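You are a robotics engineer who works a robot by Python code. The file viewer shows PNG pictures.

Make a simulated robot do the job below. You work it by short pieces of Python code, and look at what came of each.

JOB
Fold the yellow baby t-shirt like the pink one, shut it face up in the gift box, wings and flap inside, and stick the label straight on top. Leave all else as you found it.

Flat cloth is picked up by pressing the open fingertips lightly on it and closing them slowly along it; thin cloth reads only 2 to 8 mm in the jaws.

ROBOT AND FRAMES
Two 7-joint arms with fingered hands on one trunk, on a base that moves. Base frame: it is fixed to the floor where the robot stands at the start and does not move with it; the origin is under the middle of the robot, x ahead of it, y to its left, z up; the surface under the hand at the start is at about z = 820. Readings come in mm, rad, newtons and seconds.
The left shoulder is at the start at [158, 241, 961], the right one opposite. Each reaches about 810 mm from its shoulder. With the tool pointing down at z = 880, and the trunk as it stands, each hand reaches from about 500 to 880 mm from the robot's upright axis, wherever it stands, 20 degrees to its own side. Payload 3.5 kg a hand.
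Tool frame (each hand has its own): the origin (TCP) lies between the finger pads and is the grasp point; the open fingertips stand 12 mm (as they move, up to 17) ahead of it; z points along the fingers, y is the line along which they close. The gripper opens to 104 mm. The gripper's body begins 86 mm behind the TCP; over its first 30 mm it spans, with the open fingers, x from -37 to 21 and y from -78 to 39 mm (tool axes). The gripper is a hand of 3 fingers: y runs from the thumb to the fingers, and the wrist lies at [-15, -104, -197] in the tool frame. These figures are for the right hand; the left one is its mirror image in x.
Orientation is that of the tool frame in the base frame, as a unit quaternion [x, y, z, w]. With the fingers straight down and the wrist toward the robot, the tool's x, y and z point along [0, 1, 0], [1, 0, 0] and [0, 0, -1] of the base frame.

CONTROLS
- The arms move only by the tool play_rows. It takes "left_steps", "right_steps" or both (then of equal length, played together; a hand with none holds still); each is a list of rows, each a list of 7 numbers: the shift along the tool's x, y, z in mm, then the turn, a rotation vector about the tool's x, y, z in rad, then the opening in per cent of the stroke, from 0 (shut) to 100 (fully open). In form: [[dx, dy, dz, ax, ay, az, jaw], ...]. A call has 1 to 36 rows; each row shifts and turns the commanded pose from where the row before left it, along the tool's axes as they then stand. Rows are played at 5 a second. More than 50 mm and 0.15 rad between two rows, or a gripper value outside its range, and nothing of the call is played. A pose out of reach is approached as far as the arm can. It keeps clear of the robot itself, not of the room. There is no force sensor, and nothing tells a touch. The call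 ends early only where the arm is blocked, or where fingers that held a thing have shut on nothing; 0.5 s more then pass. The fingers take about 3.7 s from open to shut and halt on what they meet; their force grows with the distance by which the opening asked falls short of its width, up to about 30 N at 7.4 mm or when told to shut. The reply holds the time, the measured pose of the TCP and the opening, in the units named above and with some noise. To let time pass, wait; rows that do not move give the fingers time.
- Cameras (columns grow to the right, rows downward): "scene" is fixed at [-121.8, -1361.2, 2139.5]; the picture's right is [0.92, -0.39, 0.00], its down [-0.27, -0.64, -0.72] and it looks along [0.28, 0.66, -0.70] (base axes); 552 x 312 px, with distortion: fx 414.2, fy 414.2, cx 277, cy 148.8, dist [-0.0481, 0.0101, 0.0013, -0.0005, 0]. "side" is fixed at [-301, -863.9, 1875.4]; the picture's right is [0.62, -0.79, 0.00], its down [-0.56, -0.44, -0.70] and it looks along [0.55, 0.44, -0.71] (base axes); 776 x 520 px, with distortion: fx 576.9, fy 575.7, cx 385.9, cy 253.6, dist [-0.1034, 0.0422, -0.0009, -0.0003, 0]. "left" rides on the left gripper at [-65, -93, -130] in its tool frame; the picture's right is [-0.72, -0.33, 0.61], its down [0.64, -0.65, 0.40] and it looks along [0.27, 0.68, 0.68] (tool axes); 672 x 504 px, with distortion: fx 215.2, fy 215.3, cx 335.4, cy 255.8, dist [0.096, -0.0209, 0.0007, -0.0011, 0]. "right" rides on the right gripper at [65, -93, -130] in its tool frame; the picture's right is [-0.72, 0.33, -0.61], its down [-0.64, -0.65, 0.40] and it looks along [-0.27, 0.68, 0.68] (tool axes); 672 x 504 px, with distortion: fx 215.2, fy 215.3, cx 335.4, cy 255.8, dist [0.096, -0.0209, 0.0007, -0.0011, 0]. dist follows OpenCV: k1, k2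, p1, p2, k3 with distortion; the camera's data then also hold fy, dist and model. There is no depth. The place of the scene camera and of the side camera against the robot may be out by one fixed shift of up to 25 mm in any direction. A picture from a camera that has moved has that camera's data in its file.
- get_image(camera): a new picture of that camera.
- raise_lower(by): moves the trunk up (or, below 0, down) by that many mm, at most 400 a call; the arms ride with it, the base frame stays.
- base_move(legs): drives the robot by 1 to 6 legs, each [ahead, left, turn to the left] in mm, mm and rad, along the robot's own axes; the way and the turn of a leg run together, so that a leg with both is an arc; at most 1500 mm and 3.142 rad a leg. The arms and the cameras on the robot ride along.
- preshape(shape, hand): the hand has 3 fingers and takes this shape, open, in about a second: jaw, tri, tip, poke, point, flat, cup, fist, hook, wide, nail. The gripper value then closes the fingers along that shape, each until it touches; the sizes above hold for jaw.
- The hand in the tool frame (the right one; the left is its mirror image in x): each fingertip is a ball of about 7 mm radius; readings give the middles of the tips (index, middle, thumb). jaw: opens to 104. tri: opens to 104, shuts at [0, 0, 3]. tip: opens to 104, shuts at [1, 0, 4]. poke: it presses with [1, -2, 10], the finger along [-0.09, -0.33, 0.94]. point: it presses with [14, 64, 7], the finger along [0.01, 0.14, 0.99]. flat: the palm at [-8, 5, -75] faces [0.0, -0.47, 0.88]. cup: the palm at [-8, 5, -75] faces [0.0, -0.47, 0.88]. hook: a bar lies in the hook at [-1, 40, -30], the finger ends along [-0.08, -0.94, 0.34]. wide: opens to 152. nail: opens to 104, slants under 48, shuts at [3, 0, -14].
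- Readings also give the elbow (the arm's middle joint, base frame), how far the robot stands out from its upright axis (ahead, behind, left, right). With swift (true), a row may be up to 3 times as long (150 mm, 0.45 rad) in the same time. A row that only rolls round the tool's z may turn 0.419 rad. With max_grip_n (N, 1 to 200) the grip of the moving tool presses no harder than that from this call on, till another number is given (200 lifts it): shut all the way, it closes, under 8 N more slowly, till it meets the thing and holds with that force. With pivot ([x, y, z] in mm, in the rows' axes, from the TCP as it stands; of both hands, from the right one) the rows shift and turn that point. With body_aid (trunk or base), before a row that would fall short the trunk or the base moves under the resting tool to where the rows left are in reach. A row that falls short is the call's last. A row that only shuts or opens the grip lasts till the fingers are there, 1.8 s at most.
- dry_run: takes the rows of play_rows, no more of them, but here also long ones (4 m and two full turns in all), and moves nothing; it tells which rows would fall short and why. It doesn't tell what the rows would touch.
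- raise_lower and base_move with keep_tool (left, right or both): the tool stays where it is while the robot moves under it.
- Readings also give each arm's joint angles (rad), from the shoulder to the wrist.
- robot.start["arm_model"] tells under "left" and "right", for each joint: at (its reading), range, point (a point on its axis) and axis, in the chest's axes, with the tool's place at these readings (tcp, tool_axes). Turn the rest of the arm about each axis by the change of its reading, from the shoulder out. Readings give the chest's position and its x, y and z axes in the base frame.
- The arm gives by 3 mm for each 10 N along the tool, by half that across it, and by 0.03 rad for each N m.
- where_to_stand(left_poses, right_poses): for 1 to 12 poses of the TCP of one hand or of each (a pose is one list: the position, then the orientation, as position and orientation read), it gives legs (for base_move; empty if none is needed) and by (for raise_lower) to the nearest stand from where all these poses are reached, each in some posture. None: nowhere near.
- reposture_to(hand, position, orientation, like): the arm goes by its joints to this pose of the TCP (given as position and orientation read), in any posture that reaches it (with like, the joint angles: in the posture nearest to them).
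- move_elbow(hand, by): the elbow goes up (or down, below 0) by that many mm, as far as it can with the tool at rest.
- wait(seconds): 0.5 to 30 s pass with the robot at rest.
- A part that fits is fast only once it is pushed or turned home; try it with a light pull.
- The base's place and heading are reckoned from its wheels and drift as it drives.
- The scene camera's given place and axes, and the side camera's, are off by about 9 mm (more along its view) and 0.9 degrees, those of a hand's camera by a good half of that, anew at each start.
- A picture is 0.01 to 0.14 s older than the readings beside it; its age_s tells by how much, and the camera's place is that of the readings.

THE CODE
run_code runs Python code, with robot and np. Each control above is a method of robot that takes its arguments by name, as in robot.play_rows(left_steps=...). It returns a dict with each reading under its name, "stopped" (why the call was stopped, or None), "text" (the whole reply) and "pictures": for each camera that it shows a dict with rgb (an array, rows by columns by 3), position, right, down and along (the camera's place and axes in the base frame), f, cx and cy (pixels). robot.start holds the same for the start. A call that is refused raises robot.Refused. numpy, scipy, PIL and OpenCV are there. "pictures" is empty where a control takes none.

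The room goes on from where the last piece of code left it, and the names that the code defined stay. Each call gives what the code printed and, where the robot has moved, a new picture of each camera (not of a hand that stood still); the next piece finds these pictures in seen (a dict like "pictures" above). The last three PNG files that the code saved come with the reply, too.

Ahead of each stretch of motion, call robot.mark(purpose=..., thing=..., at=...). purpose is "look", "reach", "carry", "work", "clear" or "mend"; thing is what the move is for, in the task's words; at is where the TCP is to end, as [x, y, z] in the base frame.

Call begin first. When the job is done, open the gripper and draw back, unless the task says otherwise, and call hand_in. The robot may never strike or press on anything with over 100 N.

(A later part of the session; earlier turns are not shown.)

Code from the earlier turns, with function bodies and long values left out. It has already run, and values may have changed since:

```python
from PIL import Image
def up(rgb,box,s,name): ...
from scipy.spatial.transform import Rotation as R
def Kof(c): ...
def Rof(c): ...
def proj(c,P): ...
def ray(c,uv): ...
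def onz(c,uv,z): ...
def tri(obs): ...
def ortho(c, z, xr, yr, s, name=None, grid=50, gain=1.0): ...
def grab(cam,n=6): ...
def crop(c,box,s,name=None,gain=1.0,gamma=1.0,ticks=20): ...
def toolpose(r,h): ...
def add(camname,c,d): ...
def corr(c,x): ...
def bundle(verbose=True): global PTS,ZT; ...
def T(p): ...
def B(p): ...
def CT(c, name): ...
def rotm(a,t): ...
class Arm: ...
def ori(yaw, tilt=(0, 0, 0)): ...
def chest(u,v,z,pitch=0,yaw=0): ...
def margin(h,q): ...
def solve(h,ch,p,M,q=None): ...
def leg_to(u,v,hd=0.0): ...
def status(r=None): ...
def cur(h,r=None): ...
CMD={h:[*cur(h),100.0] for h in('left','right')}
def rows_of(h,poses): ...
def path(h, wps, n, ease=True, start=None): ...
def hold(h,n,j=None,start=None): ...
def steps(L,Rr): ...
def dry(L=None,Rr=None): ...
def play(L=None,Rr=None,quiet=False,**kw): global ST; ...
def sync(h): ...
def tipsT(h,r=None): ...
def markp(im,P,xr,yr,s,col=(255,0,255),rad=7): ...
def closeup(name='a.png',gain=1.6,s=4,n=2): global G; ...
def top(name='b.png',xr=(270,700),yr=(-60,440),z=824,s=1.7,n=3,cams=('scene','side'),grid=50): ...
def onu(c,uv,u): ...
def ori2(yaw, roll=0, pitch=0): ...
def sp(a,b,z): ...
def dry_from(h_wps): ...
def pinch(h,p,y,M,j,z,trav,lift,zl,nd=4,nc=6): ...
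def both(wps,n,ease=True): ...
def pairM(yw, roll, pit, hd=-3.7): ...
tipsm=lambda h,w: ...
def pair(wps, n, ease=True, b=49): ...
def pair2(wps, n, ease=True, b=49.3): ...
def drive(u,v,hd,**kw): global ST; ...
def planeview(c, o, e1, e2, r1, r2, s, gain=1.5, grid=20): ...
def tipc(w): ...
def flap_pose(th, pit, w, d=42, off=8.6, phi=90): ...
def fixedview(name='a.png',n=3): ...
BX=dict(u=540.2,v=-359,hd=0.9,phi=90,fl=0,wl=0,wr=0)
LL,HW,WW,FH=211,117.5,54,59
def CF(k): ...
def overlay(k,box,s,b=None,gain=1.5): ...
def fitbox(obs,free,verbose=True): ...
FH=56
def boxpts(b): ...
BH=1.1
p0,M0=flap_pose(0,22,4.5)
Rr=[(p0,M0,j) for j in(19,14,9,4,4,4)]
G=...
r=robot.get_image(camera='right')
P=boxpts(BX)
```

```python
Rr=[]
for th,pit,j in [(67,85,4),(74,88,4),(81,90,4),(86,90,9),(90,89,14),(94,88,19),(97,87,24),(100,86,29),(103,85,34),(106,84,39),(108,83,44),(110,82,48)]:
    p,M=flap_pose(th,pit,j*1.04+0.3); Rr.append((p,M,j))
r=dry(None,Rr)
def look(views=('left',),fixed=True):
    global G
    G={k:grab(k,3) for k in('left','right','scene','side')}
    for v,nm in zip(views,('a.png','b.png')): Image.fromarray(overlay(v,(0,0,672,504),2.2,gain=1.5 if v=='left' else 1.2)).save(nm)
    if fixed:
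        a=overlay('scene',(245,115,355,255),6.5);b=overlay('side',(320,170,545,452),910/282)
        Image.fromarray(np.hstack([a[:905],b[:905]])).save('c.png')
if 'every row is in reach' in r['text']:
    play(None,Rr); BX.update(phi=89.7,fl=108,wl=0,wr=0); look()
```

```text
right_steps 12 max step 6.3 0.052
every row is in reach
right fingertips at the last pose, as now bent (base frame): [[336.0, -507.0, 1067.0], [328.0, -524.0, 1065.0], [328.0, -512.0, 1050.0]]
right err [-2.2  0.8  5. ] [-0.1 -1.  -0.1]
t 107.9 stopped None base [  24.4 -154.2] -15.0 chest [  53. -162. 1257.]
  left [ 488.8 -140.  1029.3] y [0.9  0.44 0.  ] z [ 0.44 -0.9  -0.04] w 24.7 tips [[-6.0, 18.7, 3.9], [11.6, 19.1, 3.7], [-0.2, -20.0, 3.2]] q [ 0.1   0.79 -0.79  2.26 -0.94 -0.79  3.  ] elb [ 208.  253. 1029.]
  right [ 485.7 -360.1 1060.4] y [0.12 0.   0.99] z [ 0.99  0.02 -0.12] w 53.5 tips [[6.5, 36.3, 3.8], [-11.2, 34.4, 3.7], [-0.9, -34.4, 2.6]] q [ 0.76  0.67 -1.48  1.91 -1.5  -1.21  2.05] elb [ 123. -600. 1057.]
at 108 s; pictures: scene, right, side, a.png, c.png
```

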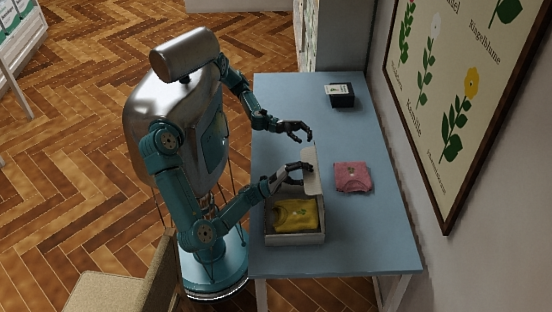

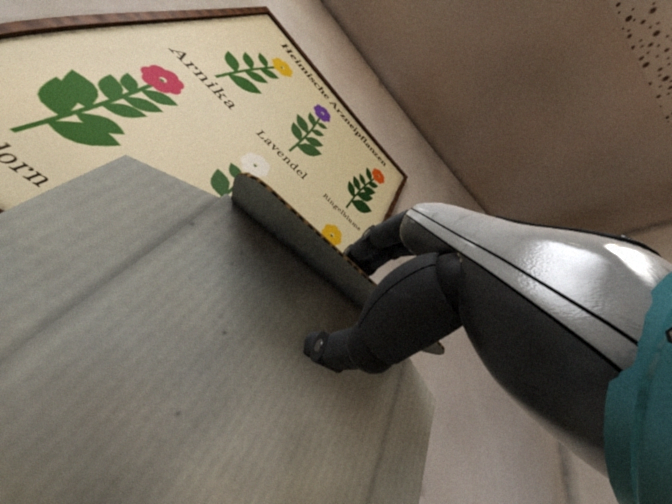

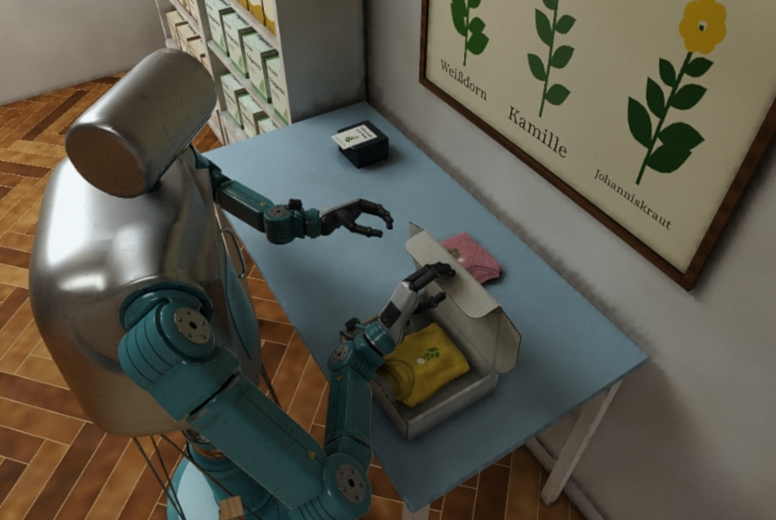

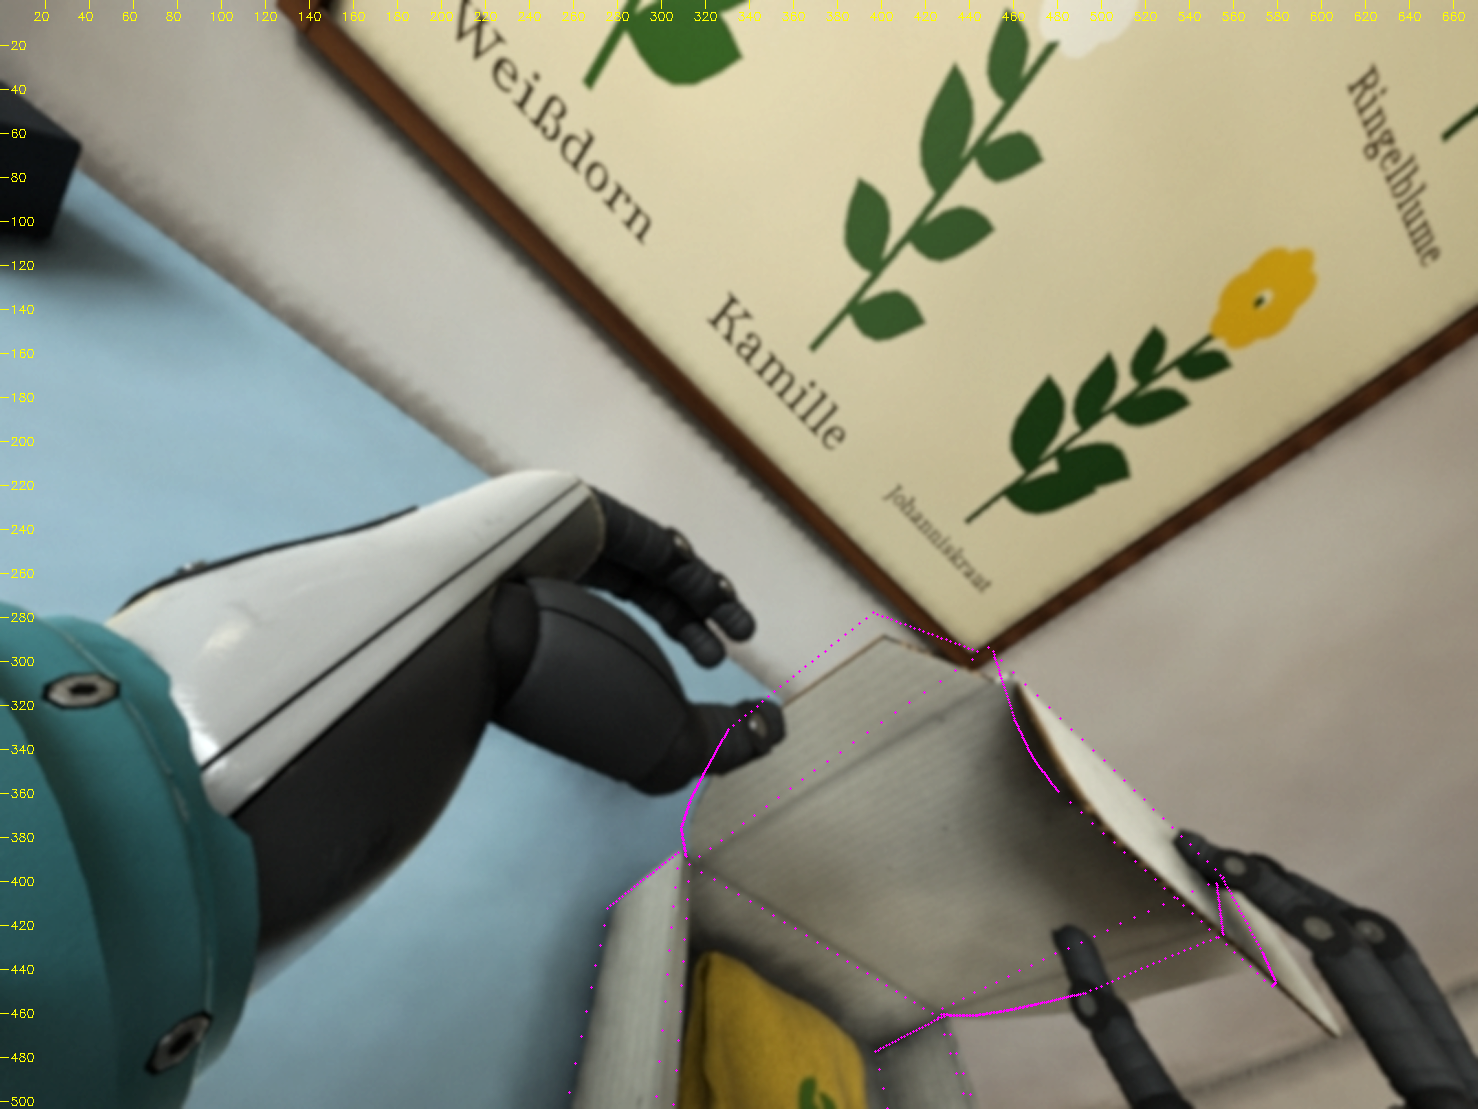

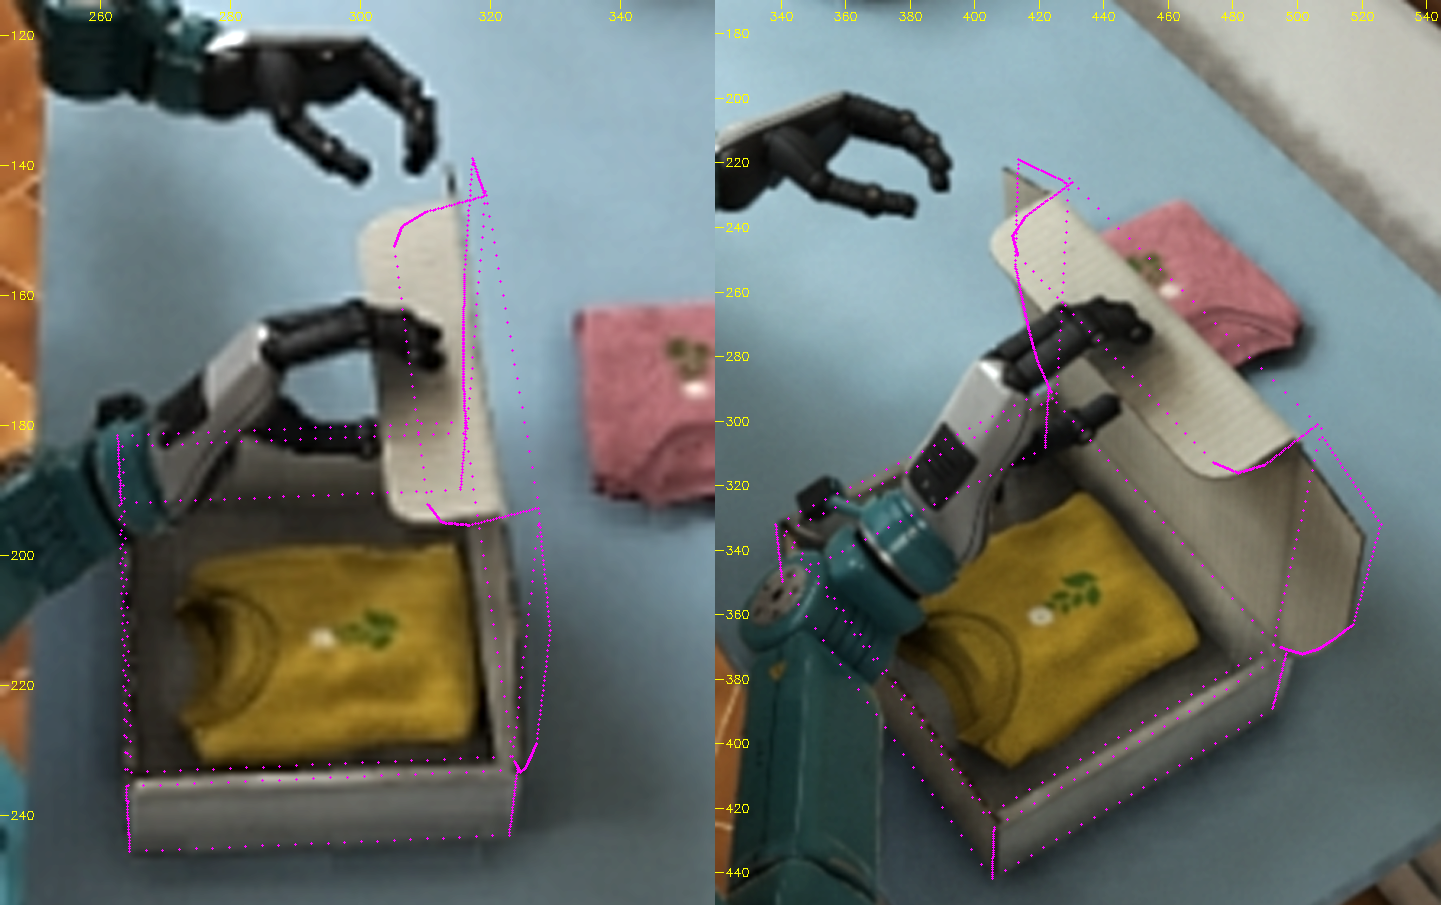

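```python
fitbox([('left','w5L',(401.5,288.5)),('left','cL',(456,307)),('left','hL',(312,391)),('left','hR',(428,461)),('left','f3R',(607,469)),('right','w5L',(127,155.5)),('side','w5R',(520.5,335.5)),('side','cR',(498.5,306)),('side','w5L',(409,222))],['phi','fl','wl','wr'])
print(tipsT('right').round(1)); P=boxpts(BX); print((P['cL']+P['cR'])/2)
p,M,j=CMD['right']
Rr=path('right',[(p+[0,0,-25],M,j)],6)
play(None,Rr)
G={k:grab(k,2) for k in('left','side','scene')}
Image.fromarray(overlay('left',(240,240,640,504),3.5)).save('a.png'); print(tipsT('right').round(1))
```

```text
{'u': 538.5, 'v': -360.7, 'hd': 1.1, 'phi': 84.9, 'fl': 93.5, 'wl': -3.3, 'wr': -3.4} res [3.6 2.6 1.7 4.8 0.3 0.9 0.2 1.5 0.9]
[[ 493.8 -353.4 1095.9]
 [ 493.8 -371.1 1094.1]
 [ 484.1 -361.1 1025.9]]
[ 519.63205461 -361.05361727 1092.15840721]
right err [-0.8 -0.7 -0.4] [-0.1 -0.1  0.2]
t 109.6 stopped None base [  24.4 -154.2] -15.0 chest [  54. -162. 1257.]
  left [ 489.3 -140.2 1029.2] y [0.9  0.44 0.  ] z [ 0.44 -0.9  -0.04] w 24.7 tips [[-6.0, 18.7, 3.9], [11.6, 19.1, 3.7], [-0.2, -20.0, 3.2]] q [ 0.1   0.79 -0.79  2.26 -0.93 -0.79  3.  ] elb [ 208.  253. 1029.]
  right [ 487.  -361.7 1030. ] y [0.14 0.   0.99] z [ 0.99  0.02 -0.14] w 47.8 tips [[5.9, 31.7, 3.5], [-10.0, 29.7, 4.8], [-0.9, -34.4, 2.6]] q [ 0.73  0.64 -1.49  1.82 -1.54 -1.23  2.12] elb [ 121. -593. 1049.]
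[[ 494.7 -355.5 1060.9]
 [ 496.1 -371.4 1058.8]
 [ 484.9 -362.7  995.6]]
at 110 s; pictures: scene, right, side, a.png
```

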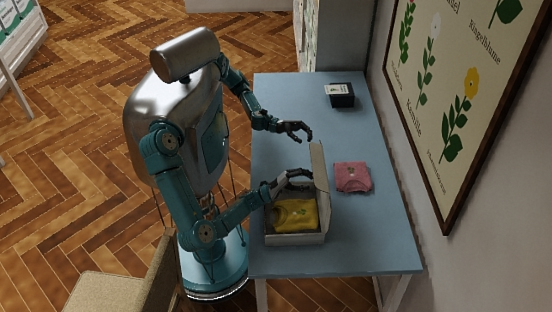

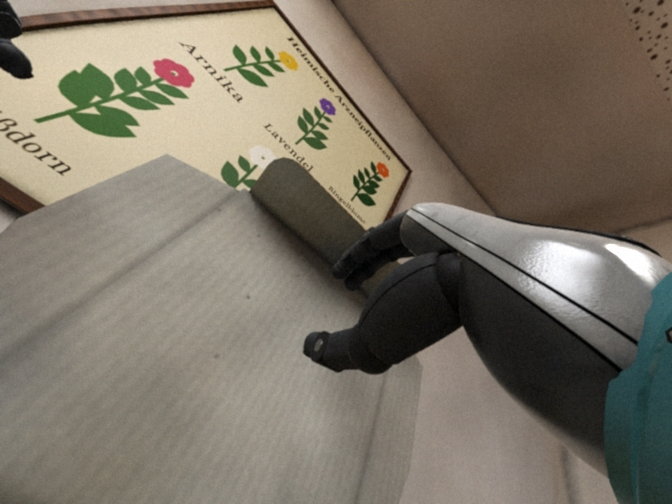

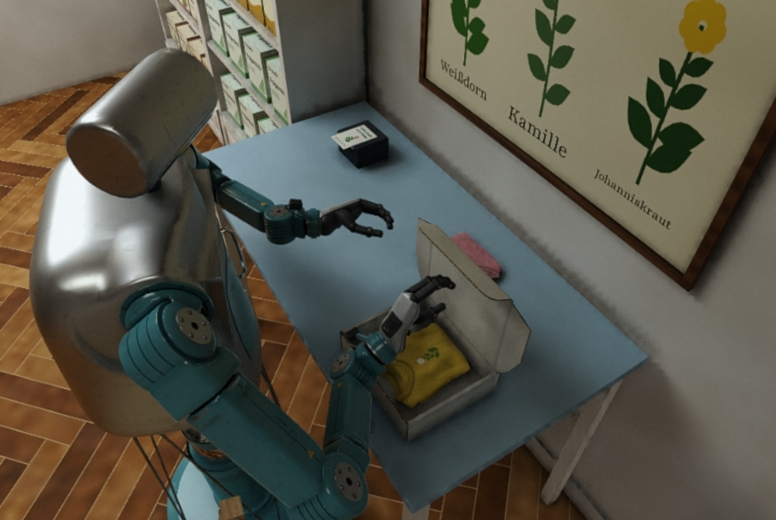

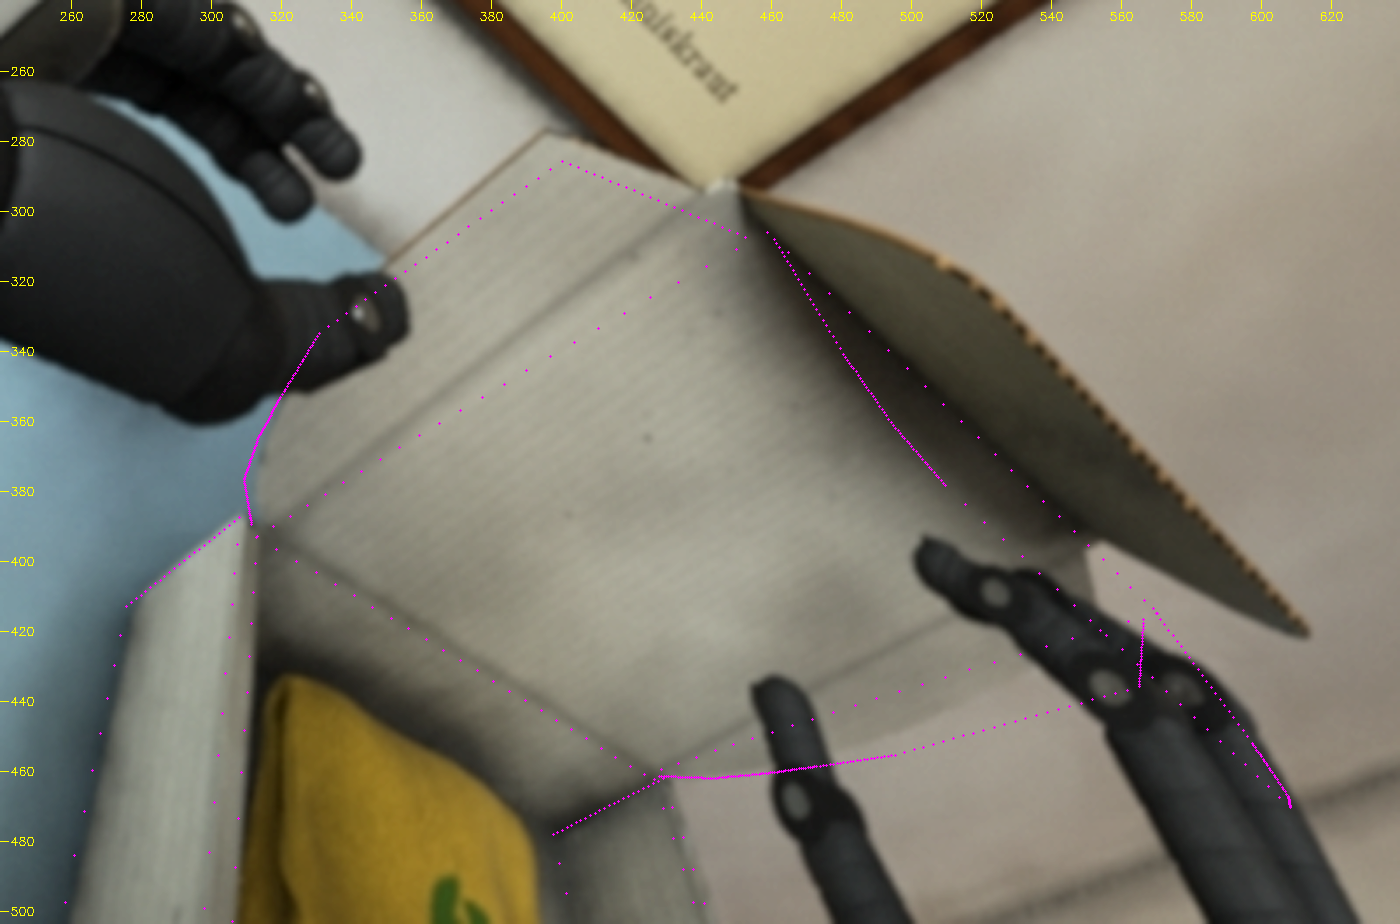

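```python
G={k:grab(k,3) for k in('left','right','scene','side')}
fitbox([('left','w5L',(395.5,277)),('left','cL',(446,292)),('left','hL',(312,391)),('left','hR',(428,461)),('left','f3R',(612,420)),('right','w5L',(166,154)),('side','w5R',(529.5,329.5)),('side','cR',(510,299)),('side','w5L',(418.5,217.5))],['phi','fl','wl','wr'])
def lidframe(phi,b=None):
    b=b or BX; Rb=R.from_euler('z',b['hd'],degrees=True).as_matrix(); ph=np.radians(phi)
    return np.array([b['u'],b['v'],882.]),Rb@np.array([-np.cos(ph),0,np.sin(ph)]),Rb@np.array([-np.sin(ph),0,-np.cos(ph)]),Rb[:,1],Rb
def wing_pt(sg,th,phi,S,d,off=8.6):
    H,s,n,y,Rb=lidframe(phi); t=np.radians(th)
    return H+sg*HW*y+S*s+d*(sg*y*np.cos(t)+n*np.sin(t))+off*(sg*y*np.sin(t)-n*np.cos(t))
def wing_pose(sg,th,psi,w,phi=90.3,S=140,d=43,rho=62):
    M=lidframe(phi)[4]@ori2(sg*(90-psi),-sg*rho)
    return wing_pt(sg,th,phi,S,d)-M@tipc(w),M
for rho in(62,50):
    w={}
    for h,sg in(('left',1),('right',-1)):
        p,M=wing_pose(sg,0,65,4,rho=rho); w[h]=([(np.array([450,-450,1030.]),ori2(-10,35,45),24)] if sg<0 else [(*CMD['left'][:2],24)])+[(p+[0,sg*45,0],M,24),(p,M,24)]+[(*wing_pose(sg,th,psi,4,rho=rho),4) for th,psi in((20,45),(42,25),(70,25),(95,25))]
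    print(rho); dry_from(w)
```

```text
{'u': 538.5, 'v': -360.7, 'hd': 1.1, 'phi': 91.3, 'fl': 62.7, 'wl': -3.2, 'wr': -3.6} res [3.1 1.3 2.2 4.5 0.1 0.4 0.3 1.9 1.6]
62
every row is in reach
left fingertips at the last pose, as now bent (base frame): [[384.0, -394.0, 1028.0], [378.0, -389.0, 1013.0], [354.0, -419.0, 1023.0]]
right fingertips at the last pose, as now bent (base frame): [[296.0, -651.0, 1028.0], [289.0, -652.0, 1012.0], [288.0, -588.0, 1022.0]]
50
every row is in reach
left fingertips at the last pose, as now bent (base frame): [[385.0, -395.0, 1027.0], [377.0, -388.0, 1014.0], [354.0, -420.0, 1023.0]]
right fingertips at the last pose, as now bent (base frame): [[297.0, -651.0, 1027.0], [287.0, -652.0, 1013.0], [288.0, -588.0, 1022.0]]
at 110 s; pictures: scene, side
```

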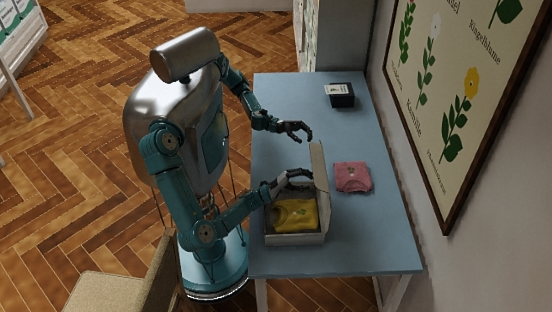

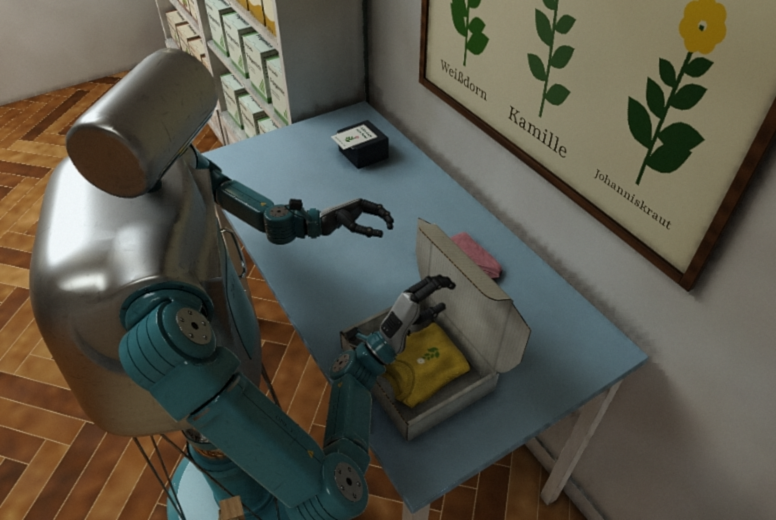

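```python
PH0=91.0
pl,Ml=wing_pose(1,0,65,4,phi=PH0); pr,Mr=wing_pose(-1,0,65,4,phi=PH0); print(pl,pr)
Rr=path('right',[((455,-440,1030),ori2(-8,25,55),36,1),((470,-550,1030),ori2(-20,52,15),24,2.2),(pr+[-15,-55,0],Mr,24,2.9),(pr+[0,-38,0],Mr,24,3.3),(pr,Mr,24,4.2)],22)
L=path('left',[((492,-142,1030),ori2(26,-75,0),24,1.5),(pl+[-15,55,0],Ml,24,2.9),(pl+[0,38,0],Ml,24,3.3),(pl,Ml,24,4.2)],22)
r=dry(L,Rr)
if 'every row is in reach' in r['text']:
    robot.mark(purpose='reach',thing='wings of the gift box',at=B(pr).round().tolist())
    play(L,Rr,max_grip_n=14); look(('left','right'))
```

```text
[ 536.89189362 -200.96007646 1023.61257857] [ 542.95284638 -520.37713883 1023.61257857]
left_steps 22 max step 14.2 0.039
right_steps 22 max step 25.1 0.157
every row is in reach
left fingertips at the last pose, as now bent (base frame): [[449.0, -384.0, 1027.0], [448.0, -376.0, 1012.0], [409.0, -384.0, 1022.0]]
right fingertips at the last pose, as now bent (base frame): [[347.0, -698.0, 1027.0], [342.0, -703.0, 1012.0], [299.0, -655.0, 1022.0]]
Traceback (most recent call last):
  File "code55", line 9, in <module>
    play(L,Rr,max_grip_n=14); look(('left','right'))
    ~~~~^^^^^^^^^^^^^^^^^^^^
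  File "code12", line 38, in play
    r=robot.play_rows(**steps(L,Rr),**kw); ST=r
Refused: row 9 steps farther than a row can; nothing moved
at 110 s; pictures: scene, side
```

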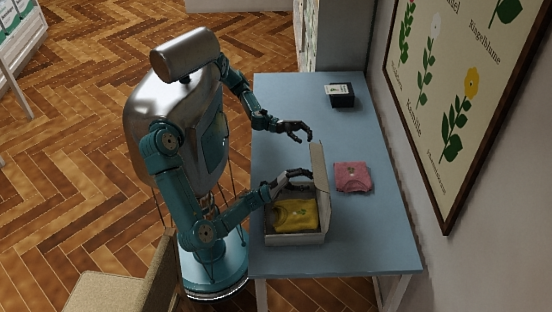

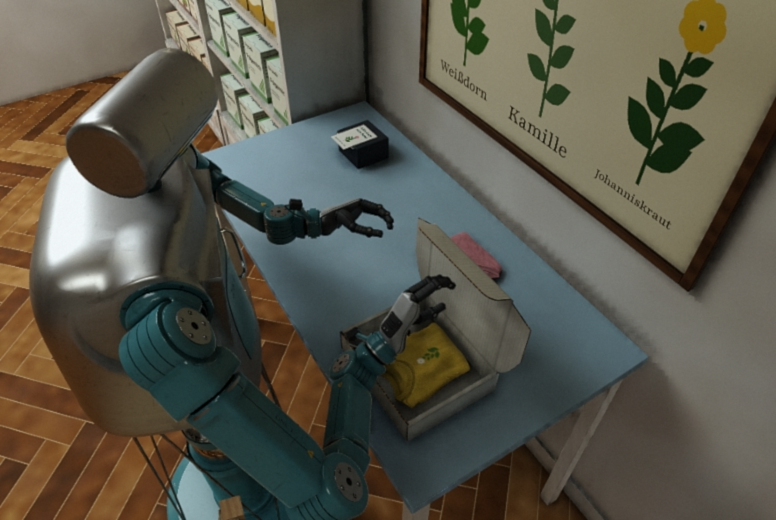

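```python
Rr=path('right',[((455,-440,1030),ori2(-8,25,55),36,1.1),((470,-550,1030),ori2(-20,52,15),24,2.4),(pr+[-15,-55,0],Mr,24,3.0),(pr+[0,-38,0],Mr,24,3.4),(pr,Mr,24,4.2)],24)
L=path('left',[((492,-142,1030),ori2(26,-75,0),24,1.5),(pl+[-15,55,0],Ml,24,3.0),(pl+[0,38,0],Ml,24,3.4),(pl,Ml,24,4.2)],24)
r=dry(L,Rr)
if 'every row is in reach' in r['text']:
    play(L,Rr,max_grip_n=14); look(('left','right'))
```

```text
left_steps 24 max step 12.7 0.033
right_steps 24 max step 27.4 0.133
every row is in reach
left fingertips at the last pose, as now bent (base frame): [[449.0, -384.0, 1027.0], [448.0, -376.0, 1012.0], [409.0, -383.0, 1022.0]]
right fingertips at the last pose, as now bent (base frame): [[347.0, -698.0, 1027.0], [342.0, -703.0, 1012.0], [300.0, -655.0, 1022.0]]
left err [-0.4  0.3 -0.6] [-0.1  0.1 -0.1]
right err [-0.2 -0.6 -0.4] [-0.2 -0.2 -0.1]
t 115.2 stopped None base [  24.4 -154.2] -15.0 chest [  54. -162. 1257.]
  left [ 536.5 -200.6 1023. ] y [ 0.9   0.44 -0.  ] z [ 0.39 -0.79 -0.47] w 24.7 tips [[-6.0, 18.7, 3.9], [11.6, 19.1, 3.7], [-0.2, -20.0, 3.2]] q [ 0.52  0.59 -0.88  2.21 -0.21 -1.21  2.24] elb [ 295.  176. 1023.]
  right [ 542.7 -521.  1023.2] y [ 0.91 -0.41  0.  ] z [ 0.36  0.81 -0.47] w 26.4 tips [[6.2, 19.2, 3.6], [-11.5, 20.7, 4.2], [-0.7, -20.9, 3.2]] q [ 1.39  1.03 -1.68  1.51 -0.3   0.18  2.94] elb [ 115. -680. 1203.]
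at 115 s; pictures: scene, right, left, side, a.png, b.png, c.png
```

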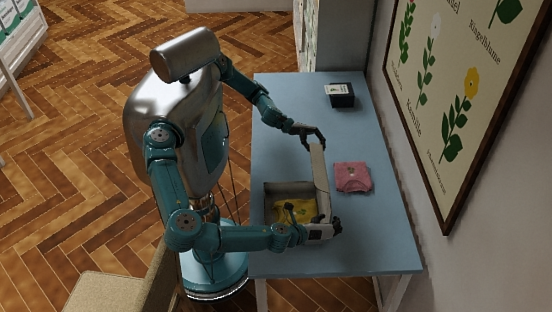

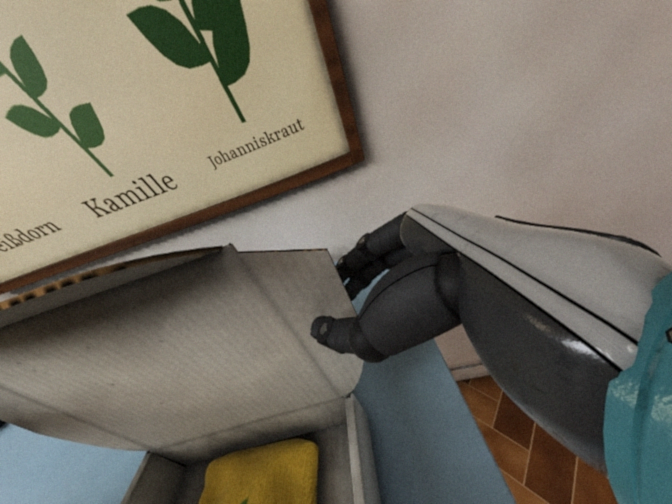

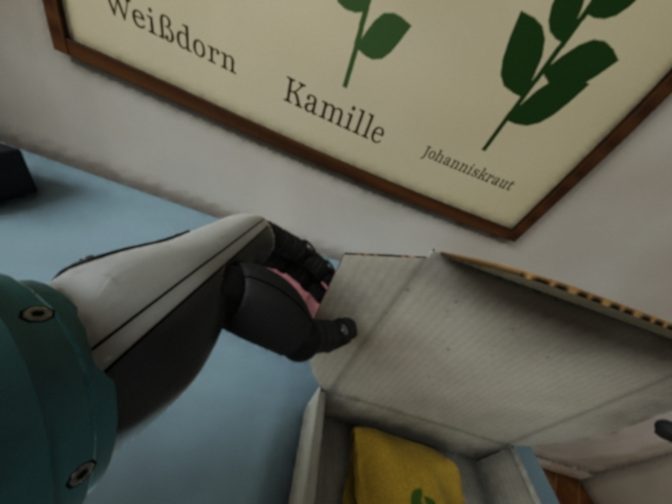

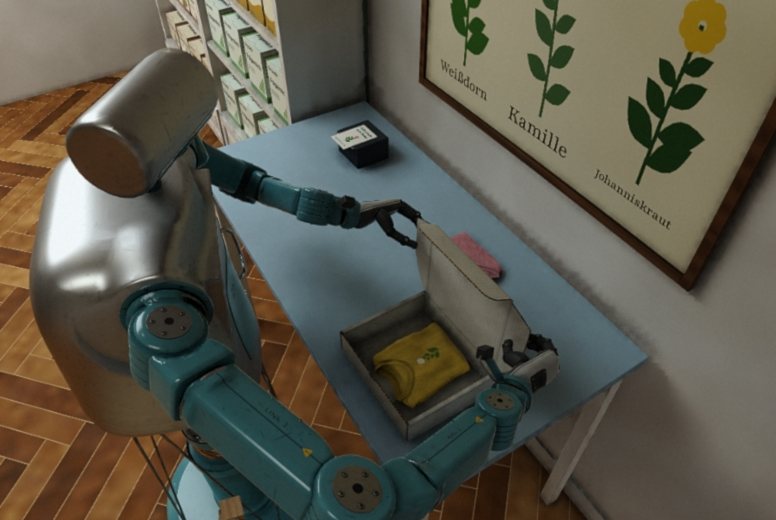

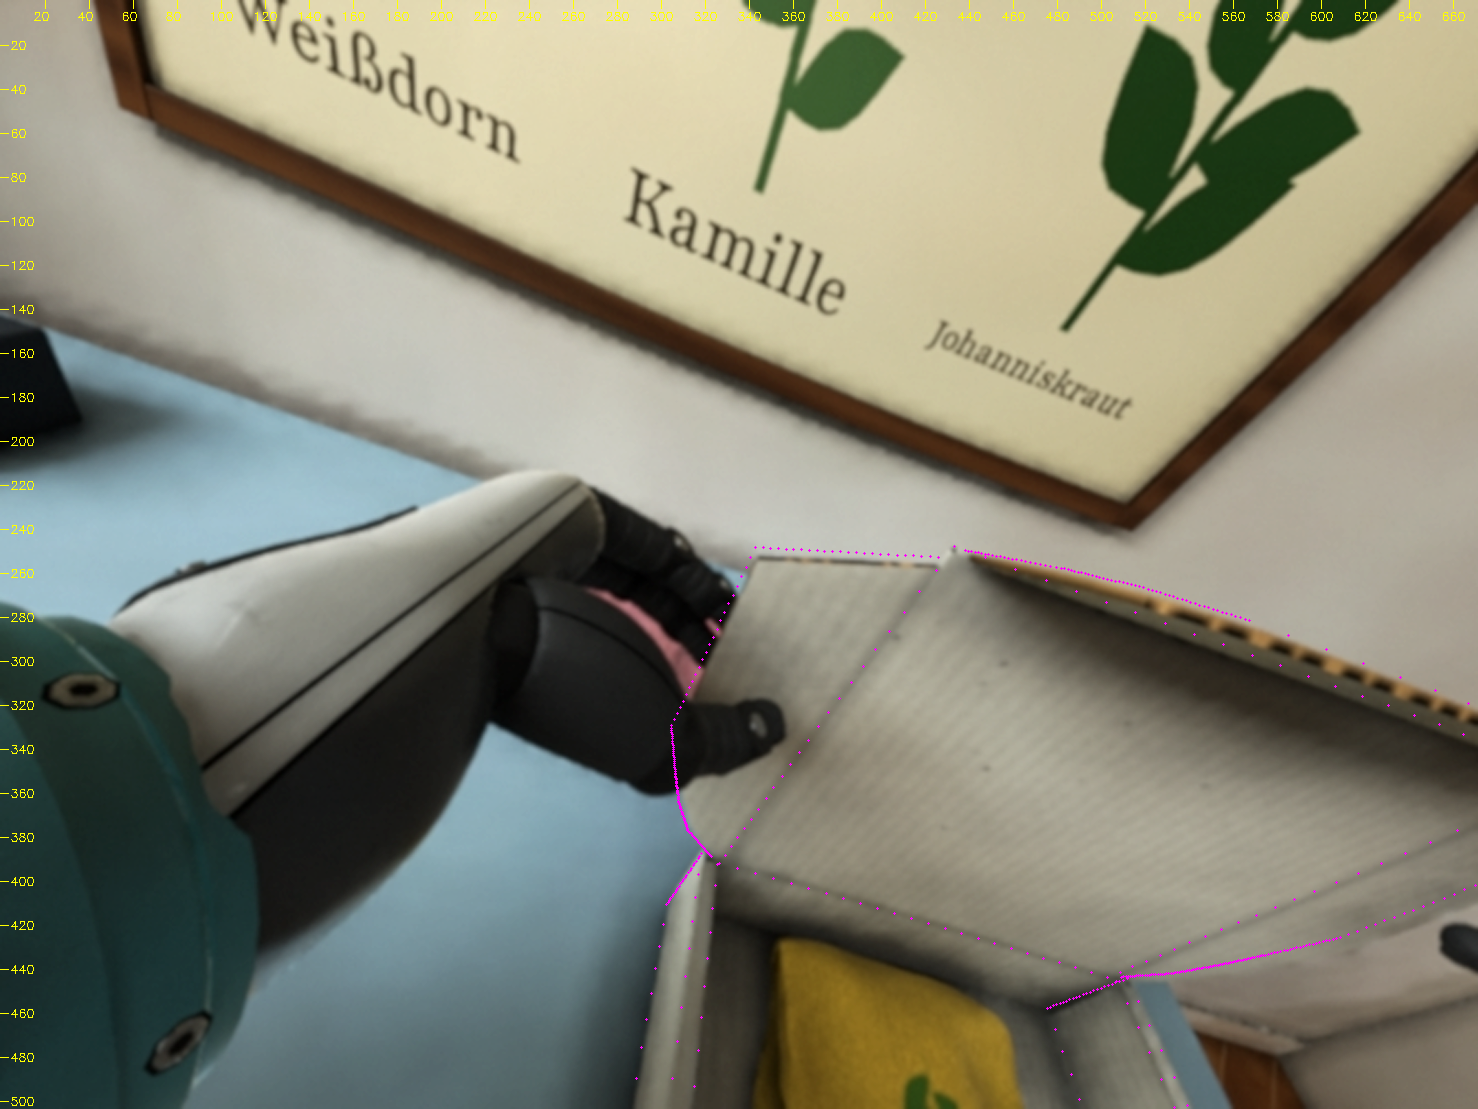

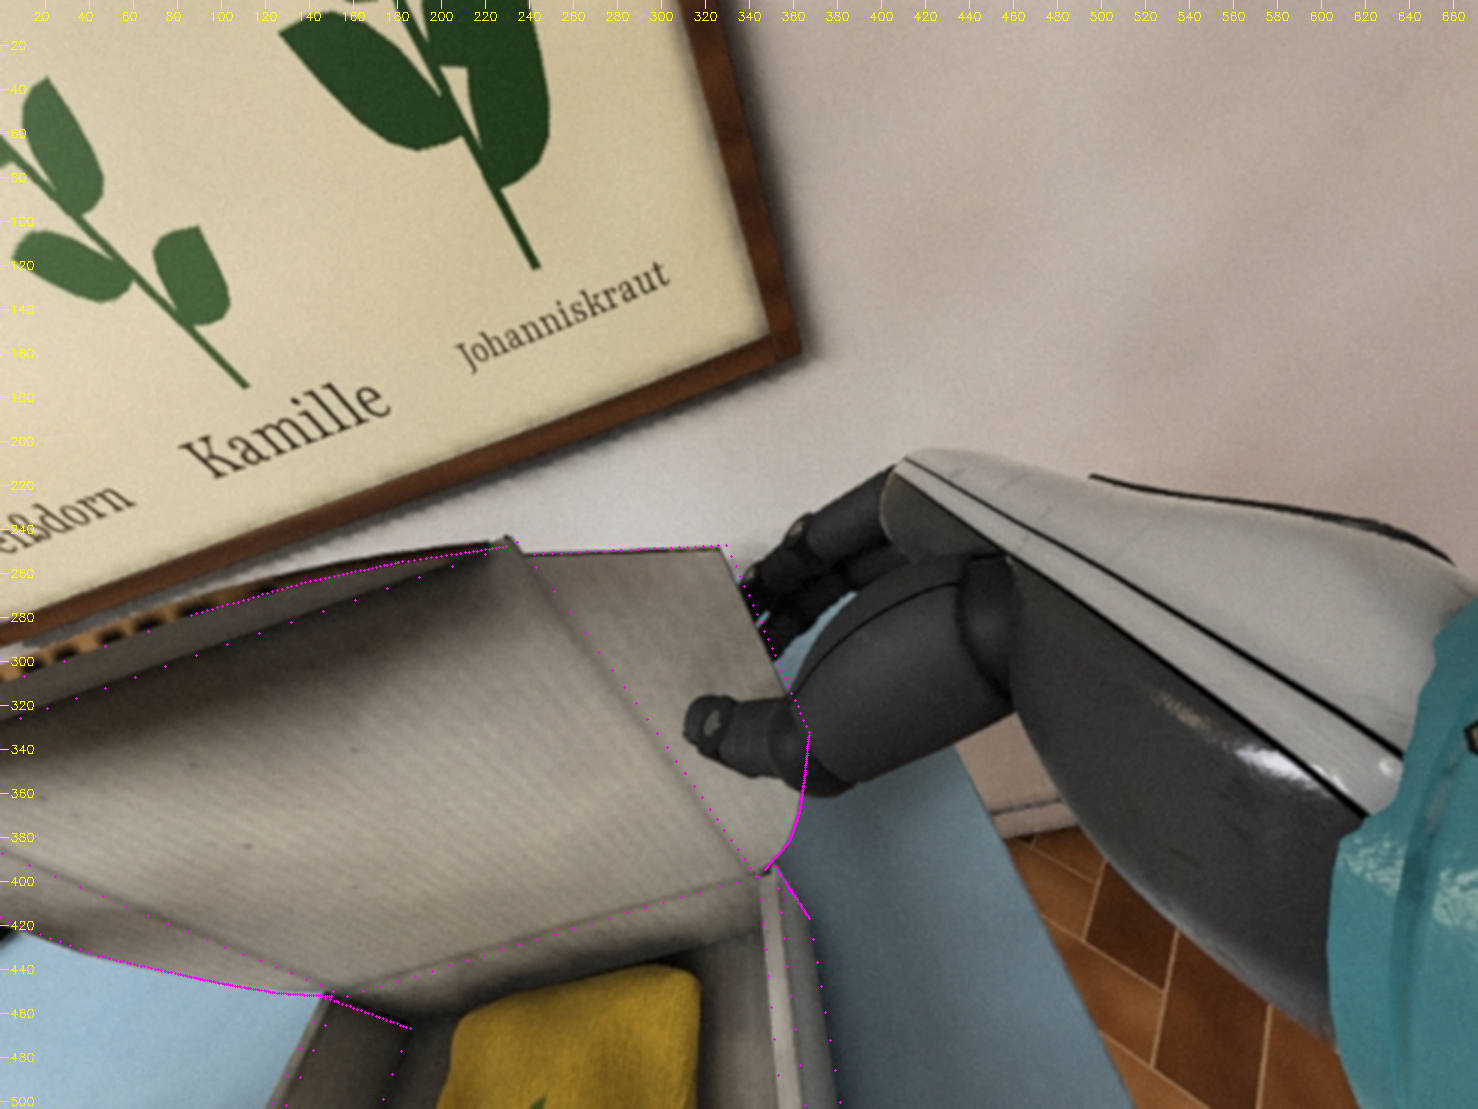

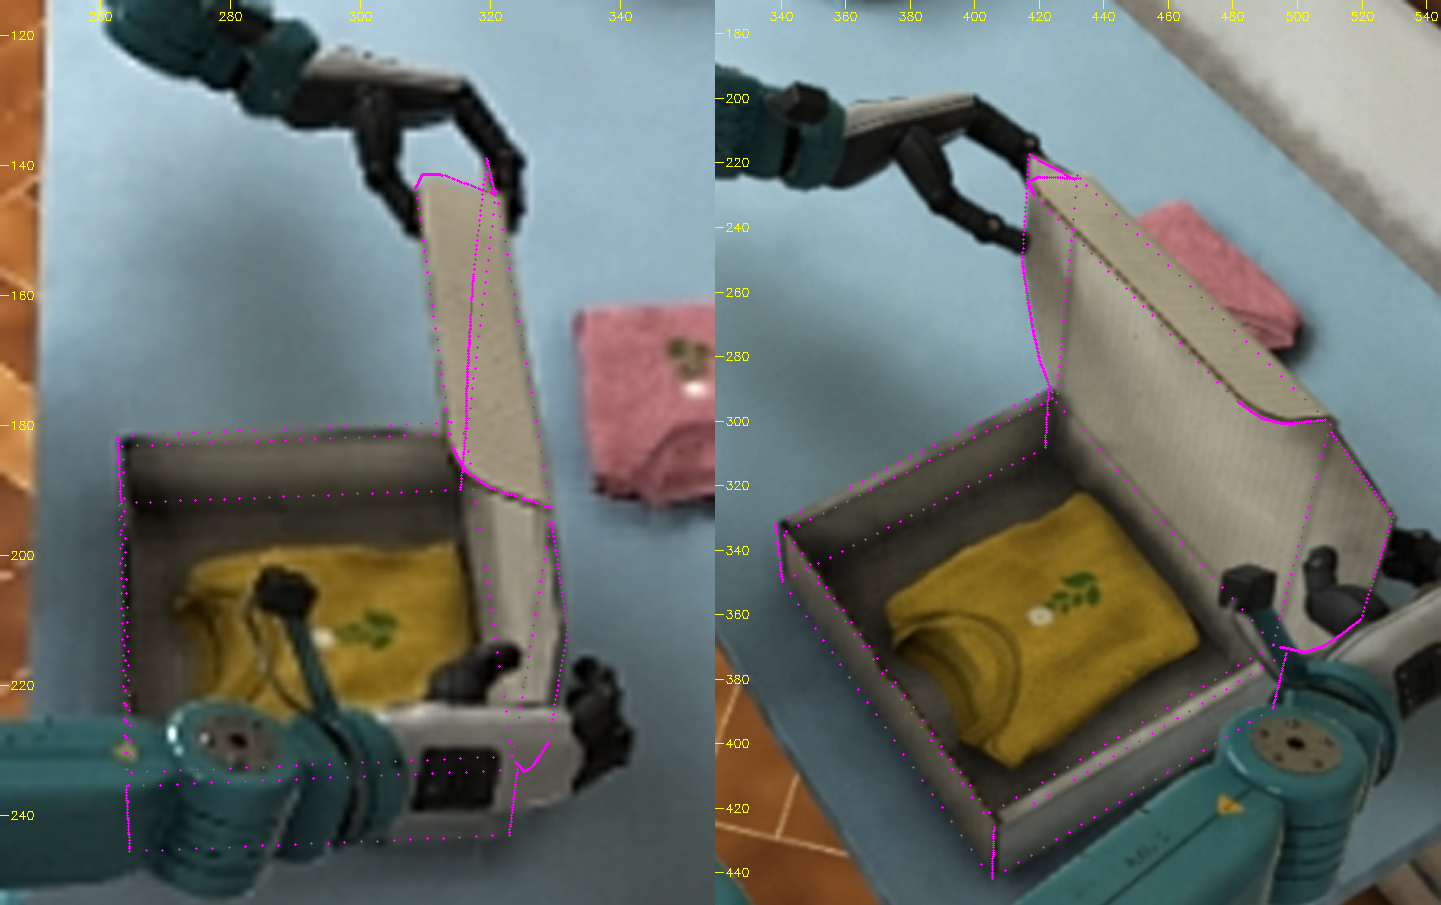

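```python
def wings(seq,**kw):
    return [[(*wing_pose(sg,th,psi,w,**kw),j) for th,psi,w,j in seq] for sg in(1,-1)]
seq=[(0,65,4,j) for j in(19,13,7,2.5,2.5)]+[(th,psi,5.5,2.5) for th,psi in[(2,59),(6,53),(11,46),(16,39),(22,33),(28,27),(34,23),(40,21),(46,20)]]
L,Rr=wings(seq,phi=PH0)
r=dry(L,Rr)
if 'every row is in reach' in r['text']:
    robot.mark(purpose='work',thing='fold the wings of the gift box in',at=B(wing_pose(-1,92,20,4)[0]).round().tolist())
    play(L,Rr); BX.update(wl=45,wr=45); look(('left','right'))
```

```text
left_steps 14 max step 4.5 0.122
right_steps 14 max step 4.5 0.122
every row is in reach
left fingertips at the last pose, as now bent (base frame): [[413.0, -371.0, 1028.0], [407.0, -366.0, 1013.0], [385.0, -399.0, 1023.0]]
right fingertips at the last pose, as now bent (base frame): [[304.0, -676.0, 1027.0], [296.0, -676.0, 1012.0], [300.0, -635.0, 1022.0]]
left err [-0.7  2.6 -0.2] [-0.2 -0.1  0.2]
right err [-1.7 -3.7 -0.3] [-0.3  0.4 -0.4]
t 119.9 stopped None base [  24.5 -154.3] -15.0 chest [  54. -162. 1257.]
  left [ 506.  -213.1 1024. ] y [ 0.32  0.95 -0.  ] z [ 0.84 -0.28 -0.47] w 6.5 tips [[-4.2, 7.9, 3.5], [10.9, 12.6, 4.3], [1.2, -4.4, 1.7]] q [ 0.52 -0.03 -1.03  1.87 -0.94 -1.98  2.42] elb [261.  -2. 988.]
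  right [ 510.6 -510.5 1023.9] y [ 0.35 -0.94  0.  ] z [ 0.82  0.31 -0.48] w 4.8 tips [[6.4, 7.2, 3.1], [-11.5, 10.5, 4.6], [-0.9, -6.2, 2.1]] q [ 1.03  0.98 -1.37  2.1  -0.09 -1.19  2.79] elb [ 104. -668. 1147.]
at 120 s; pictures: scene, right, left, side, a.png, b.png, c.png
```

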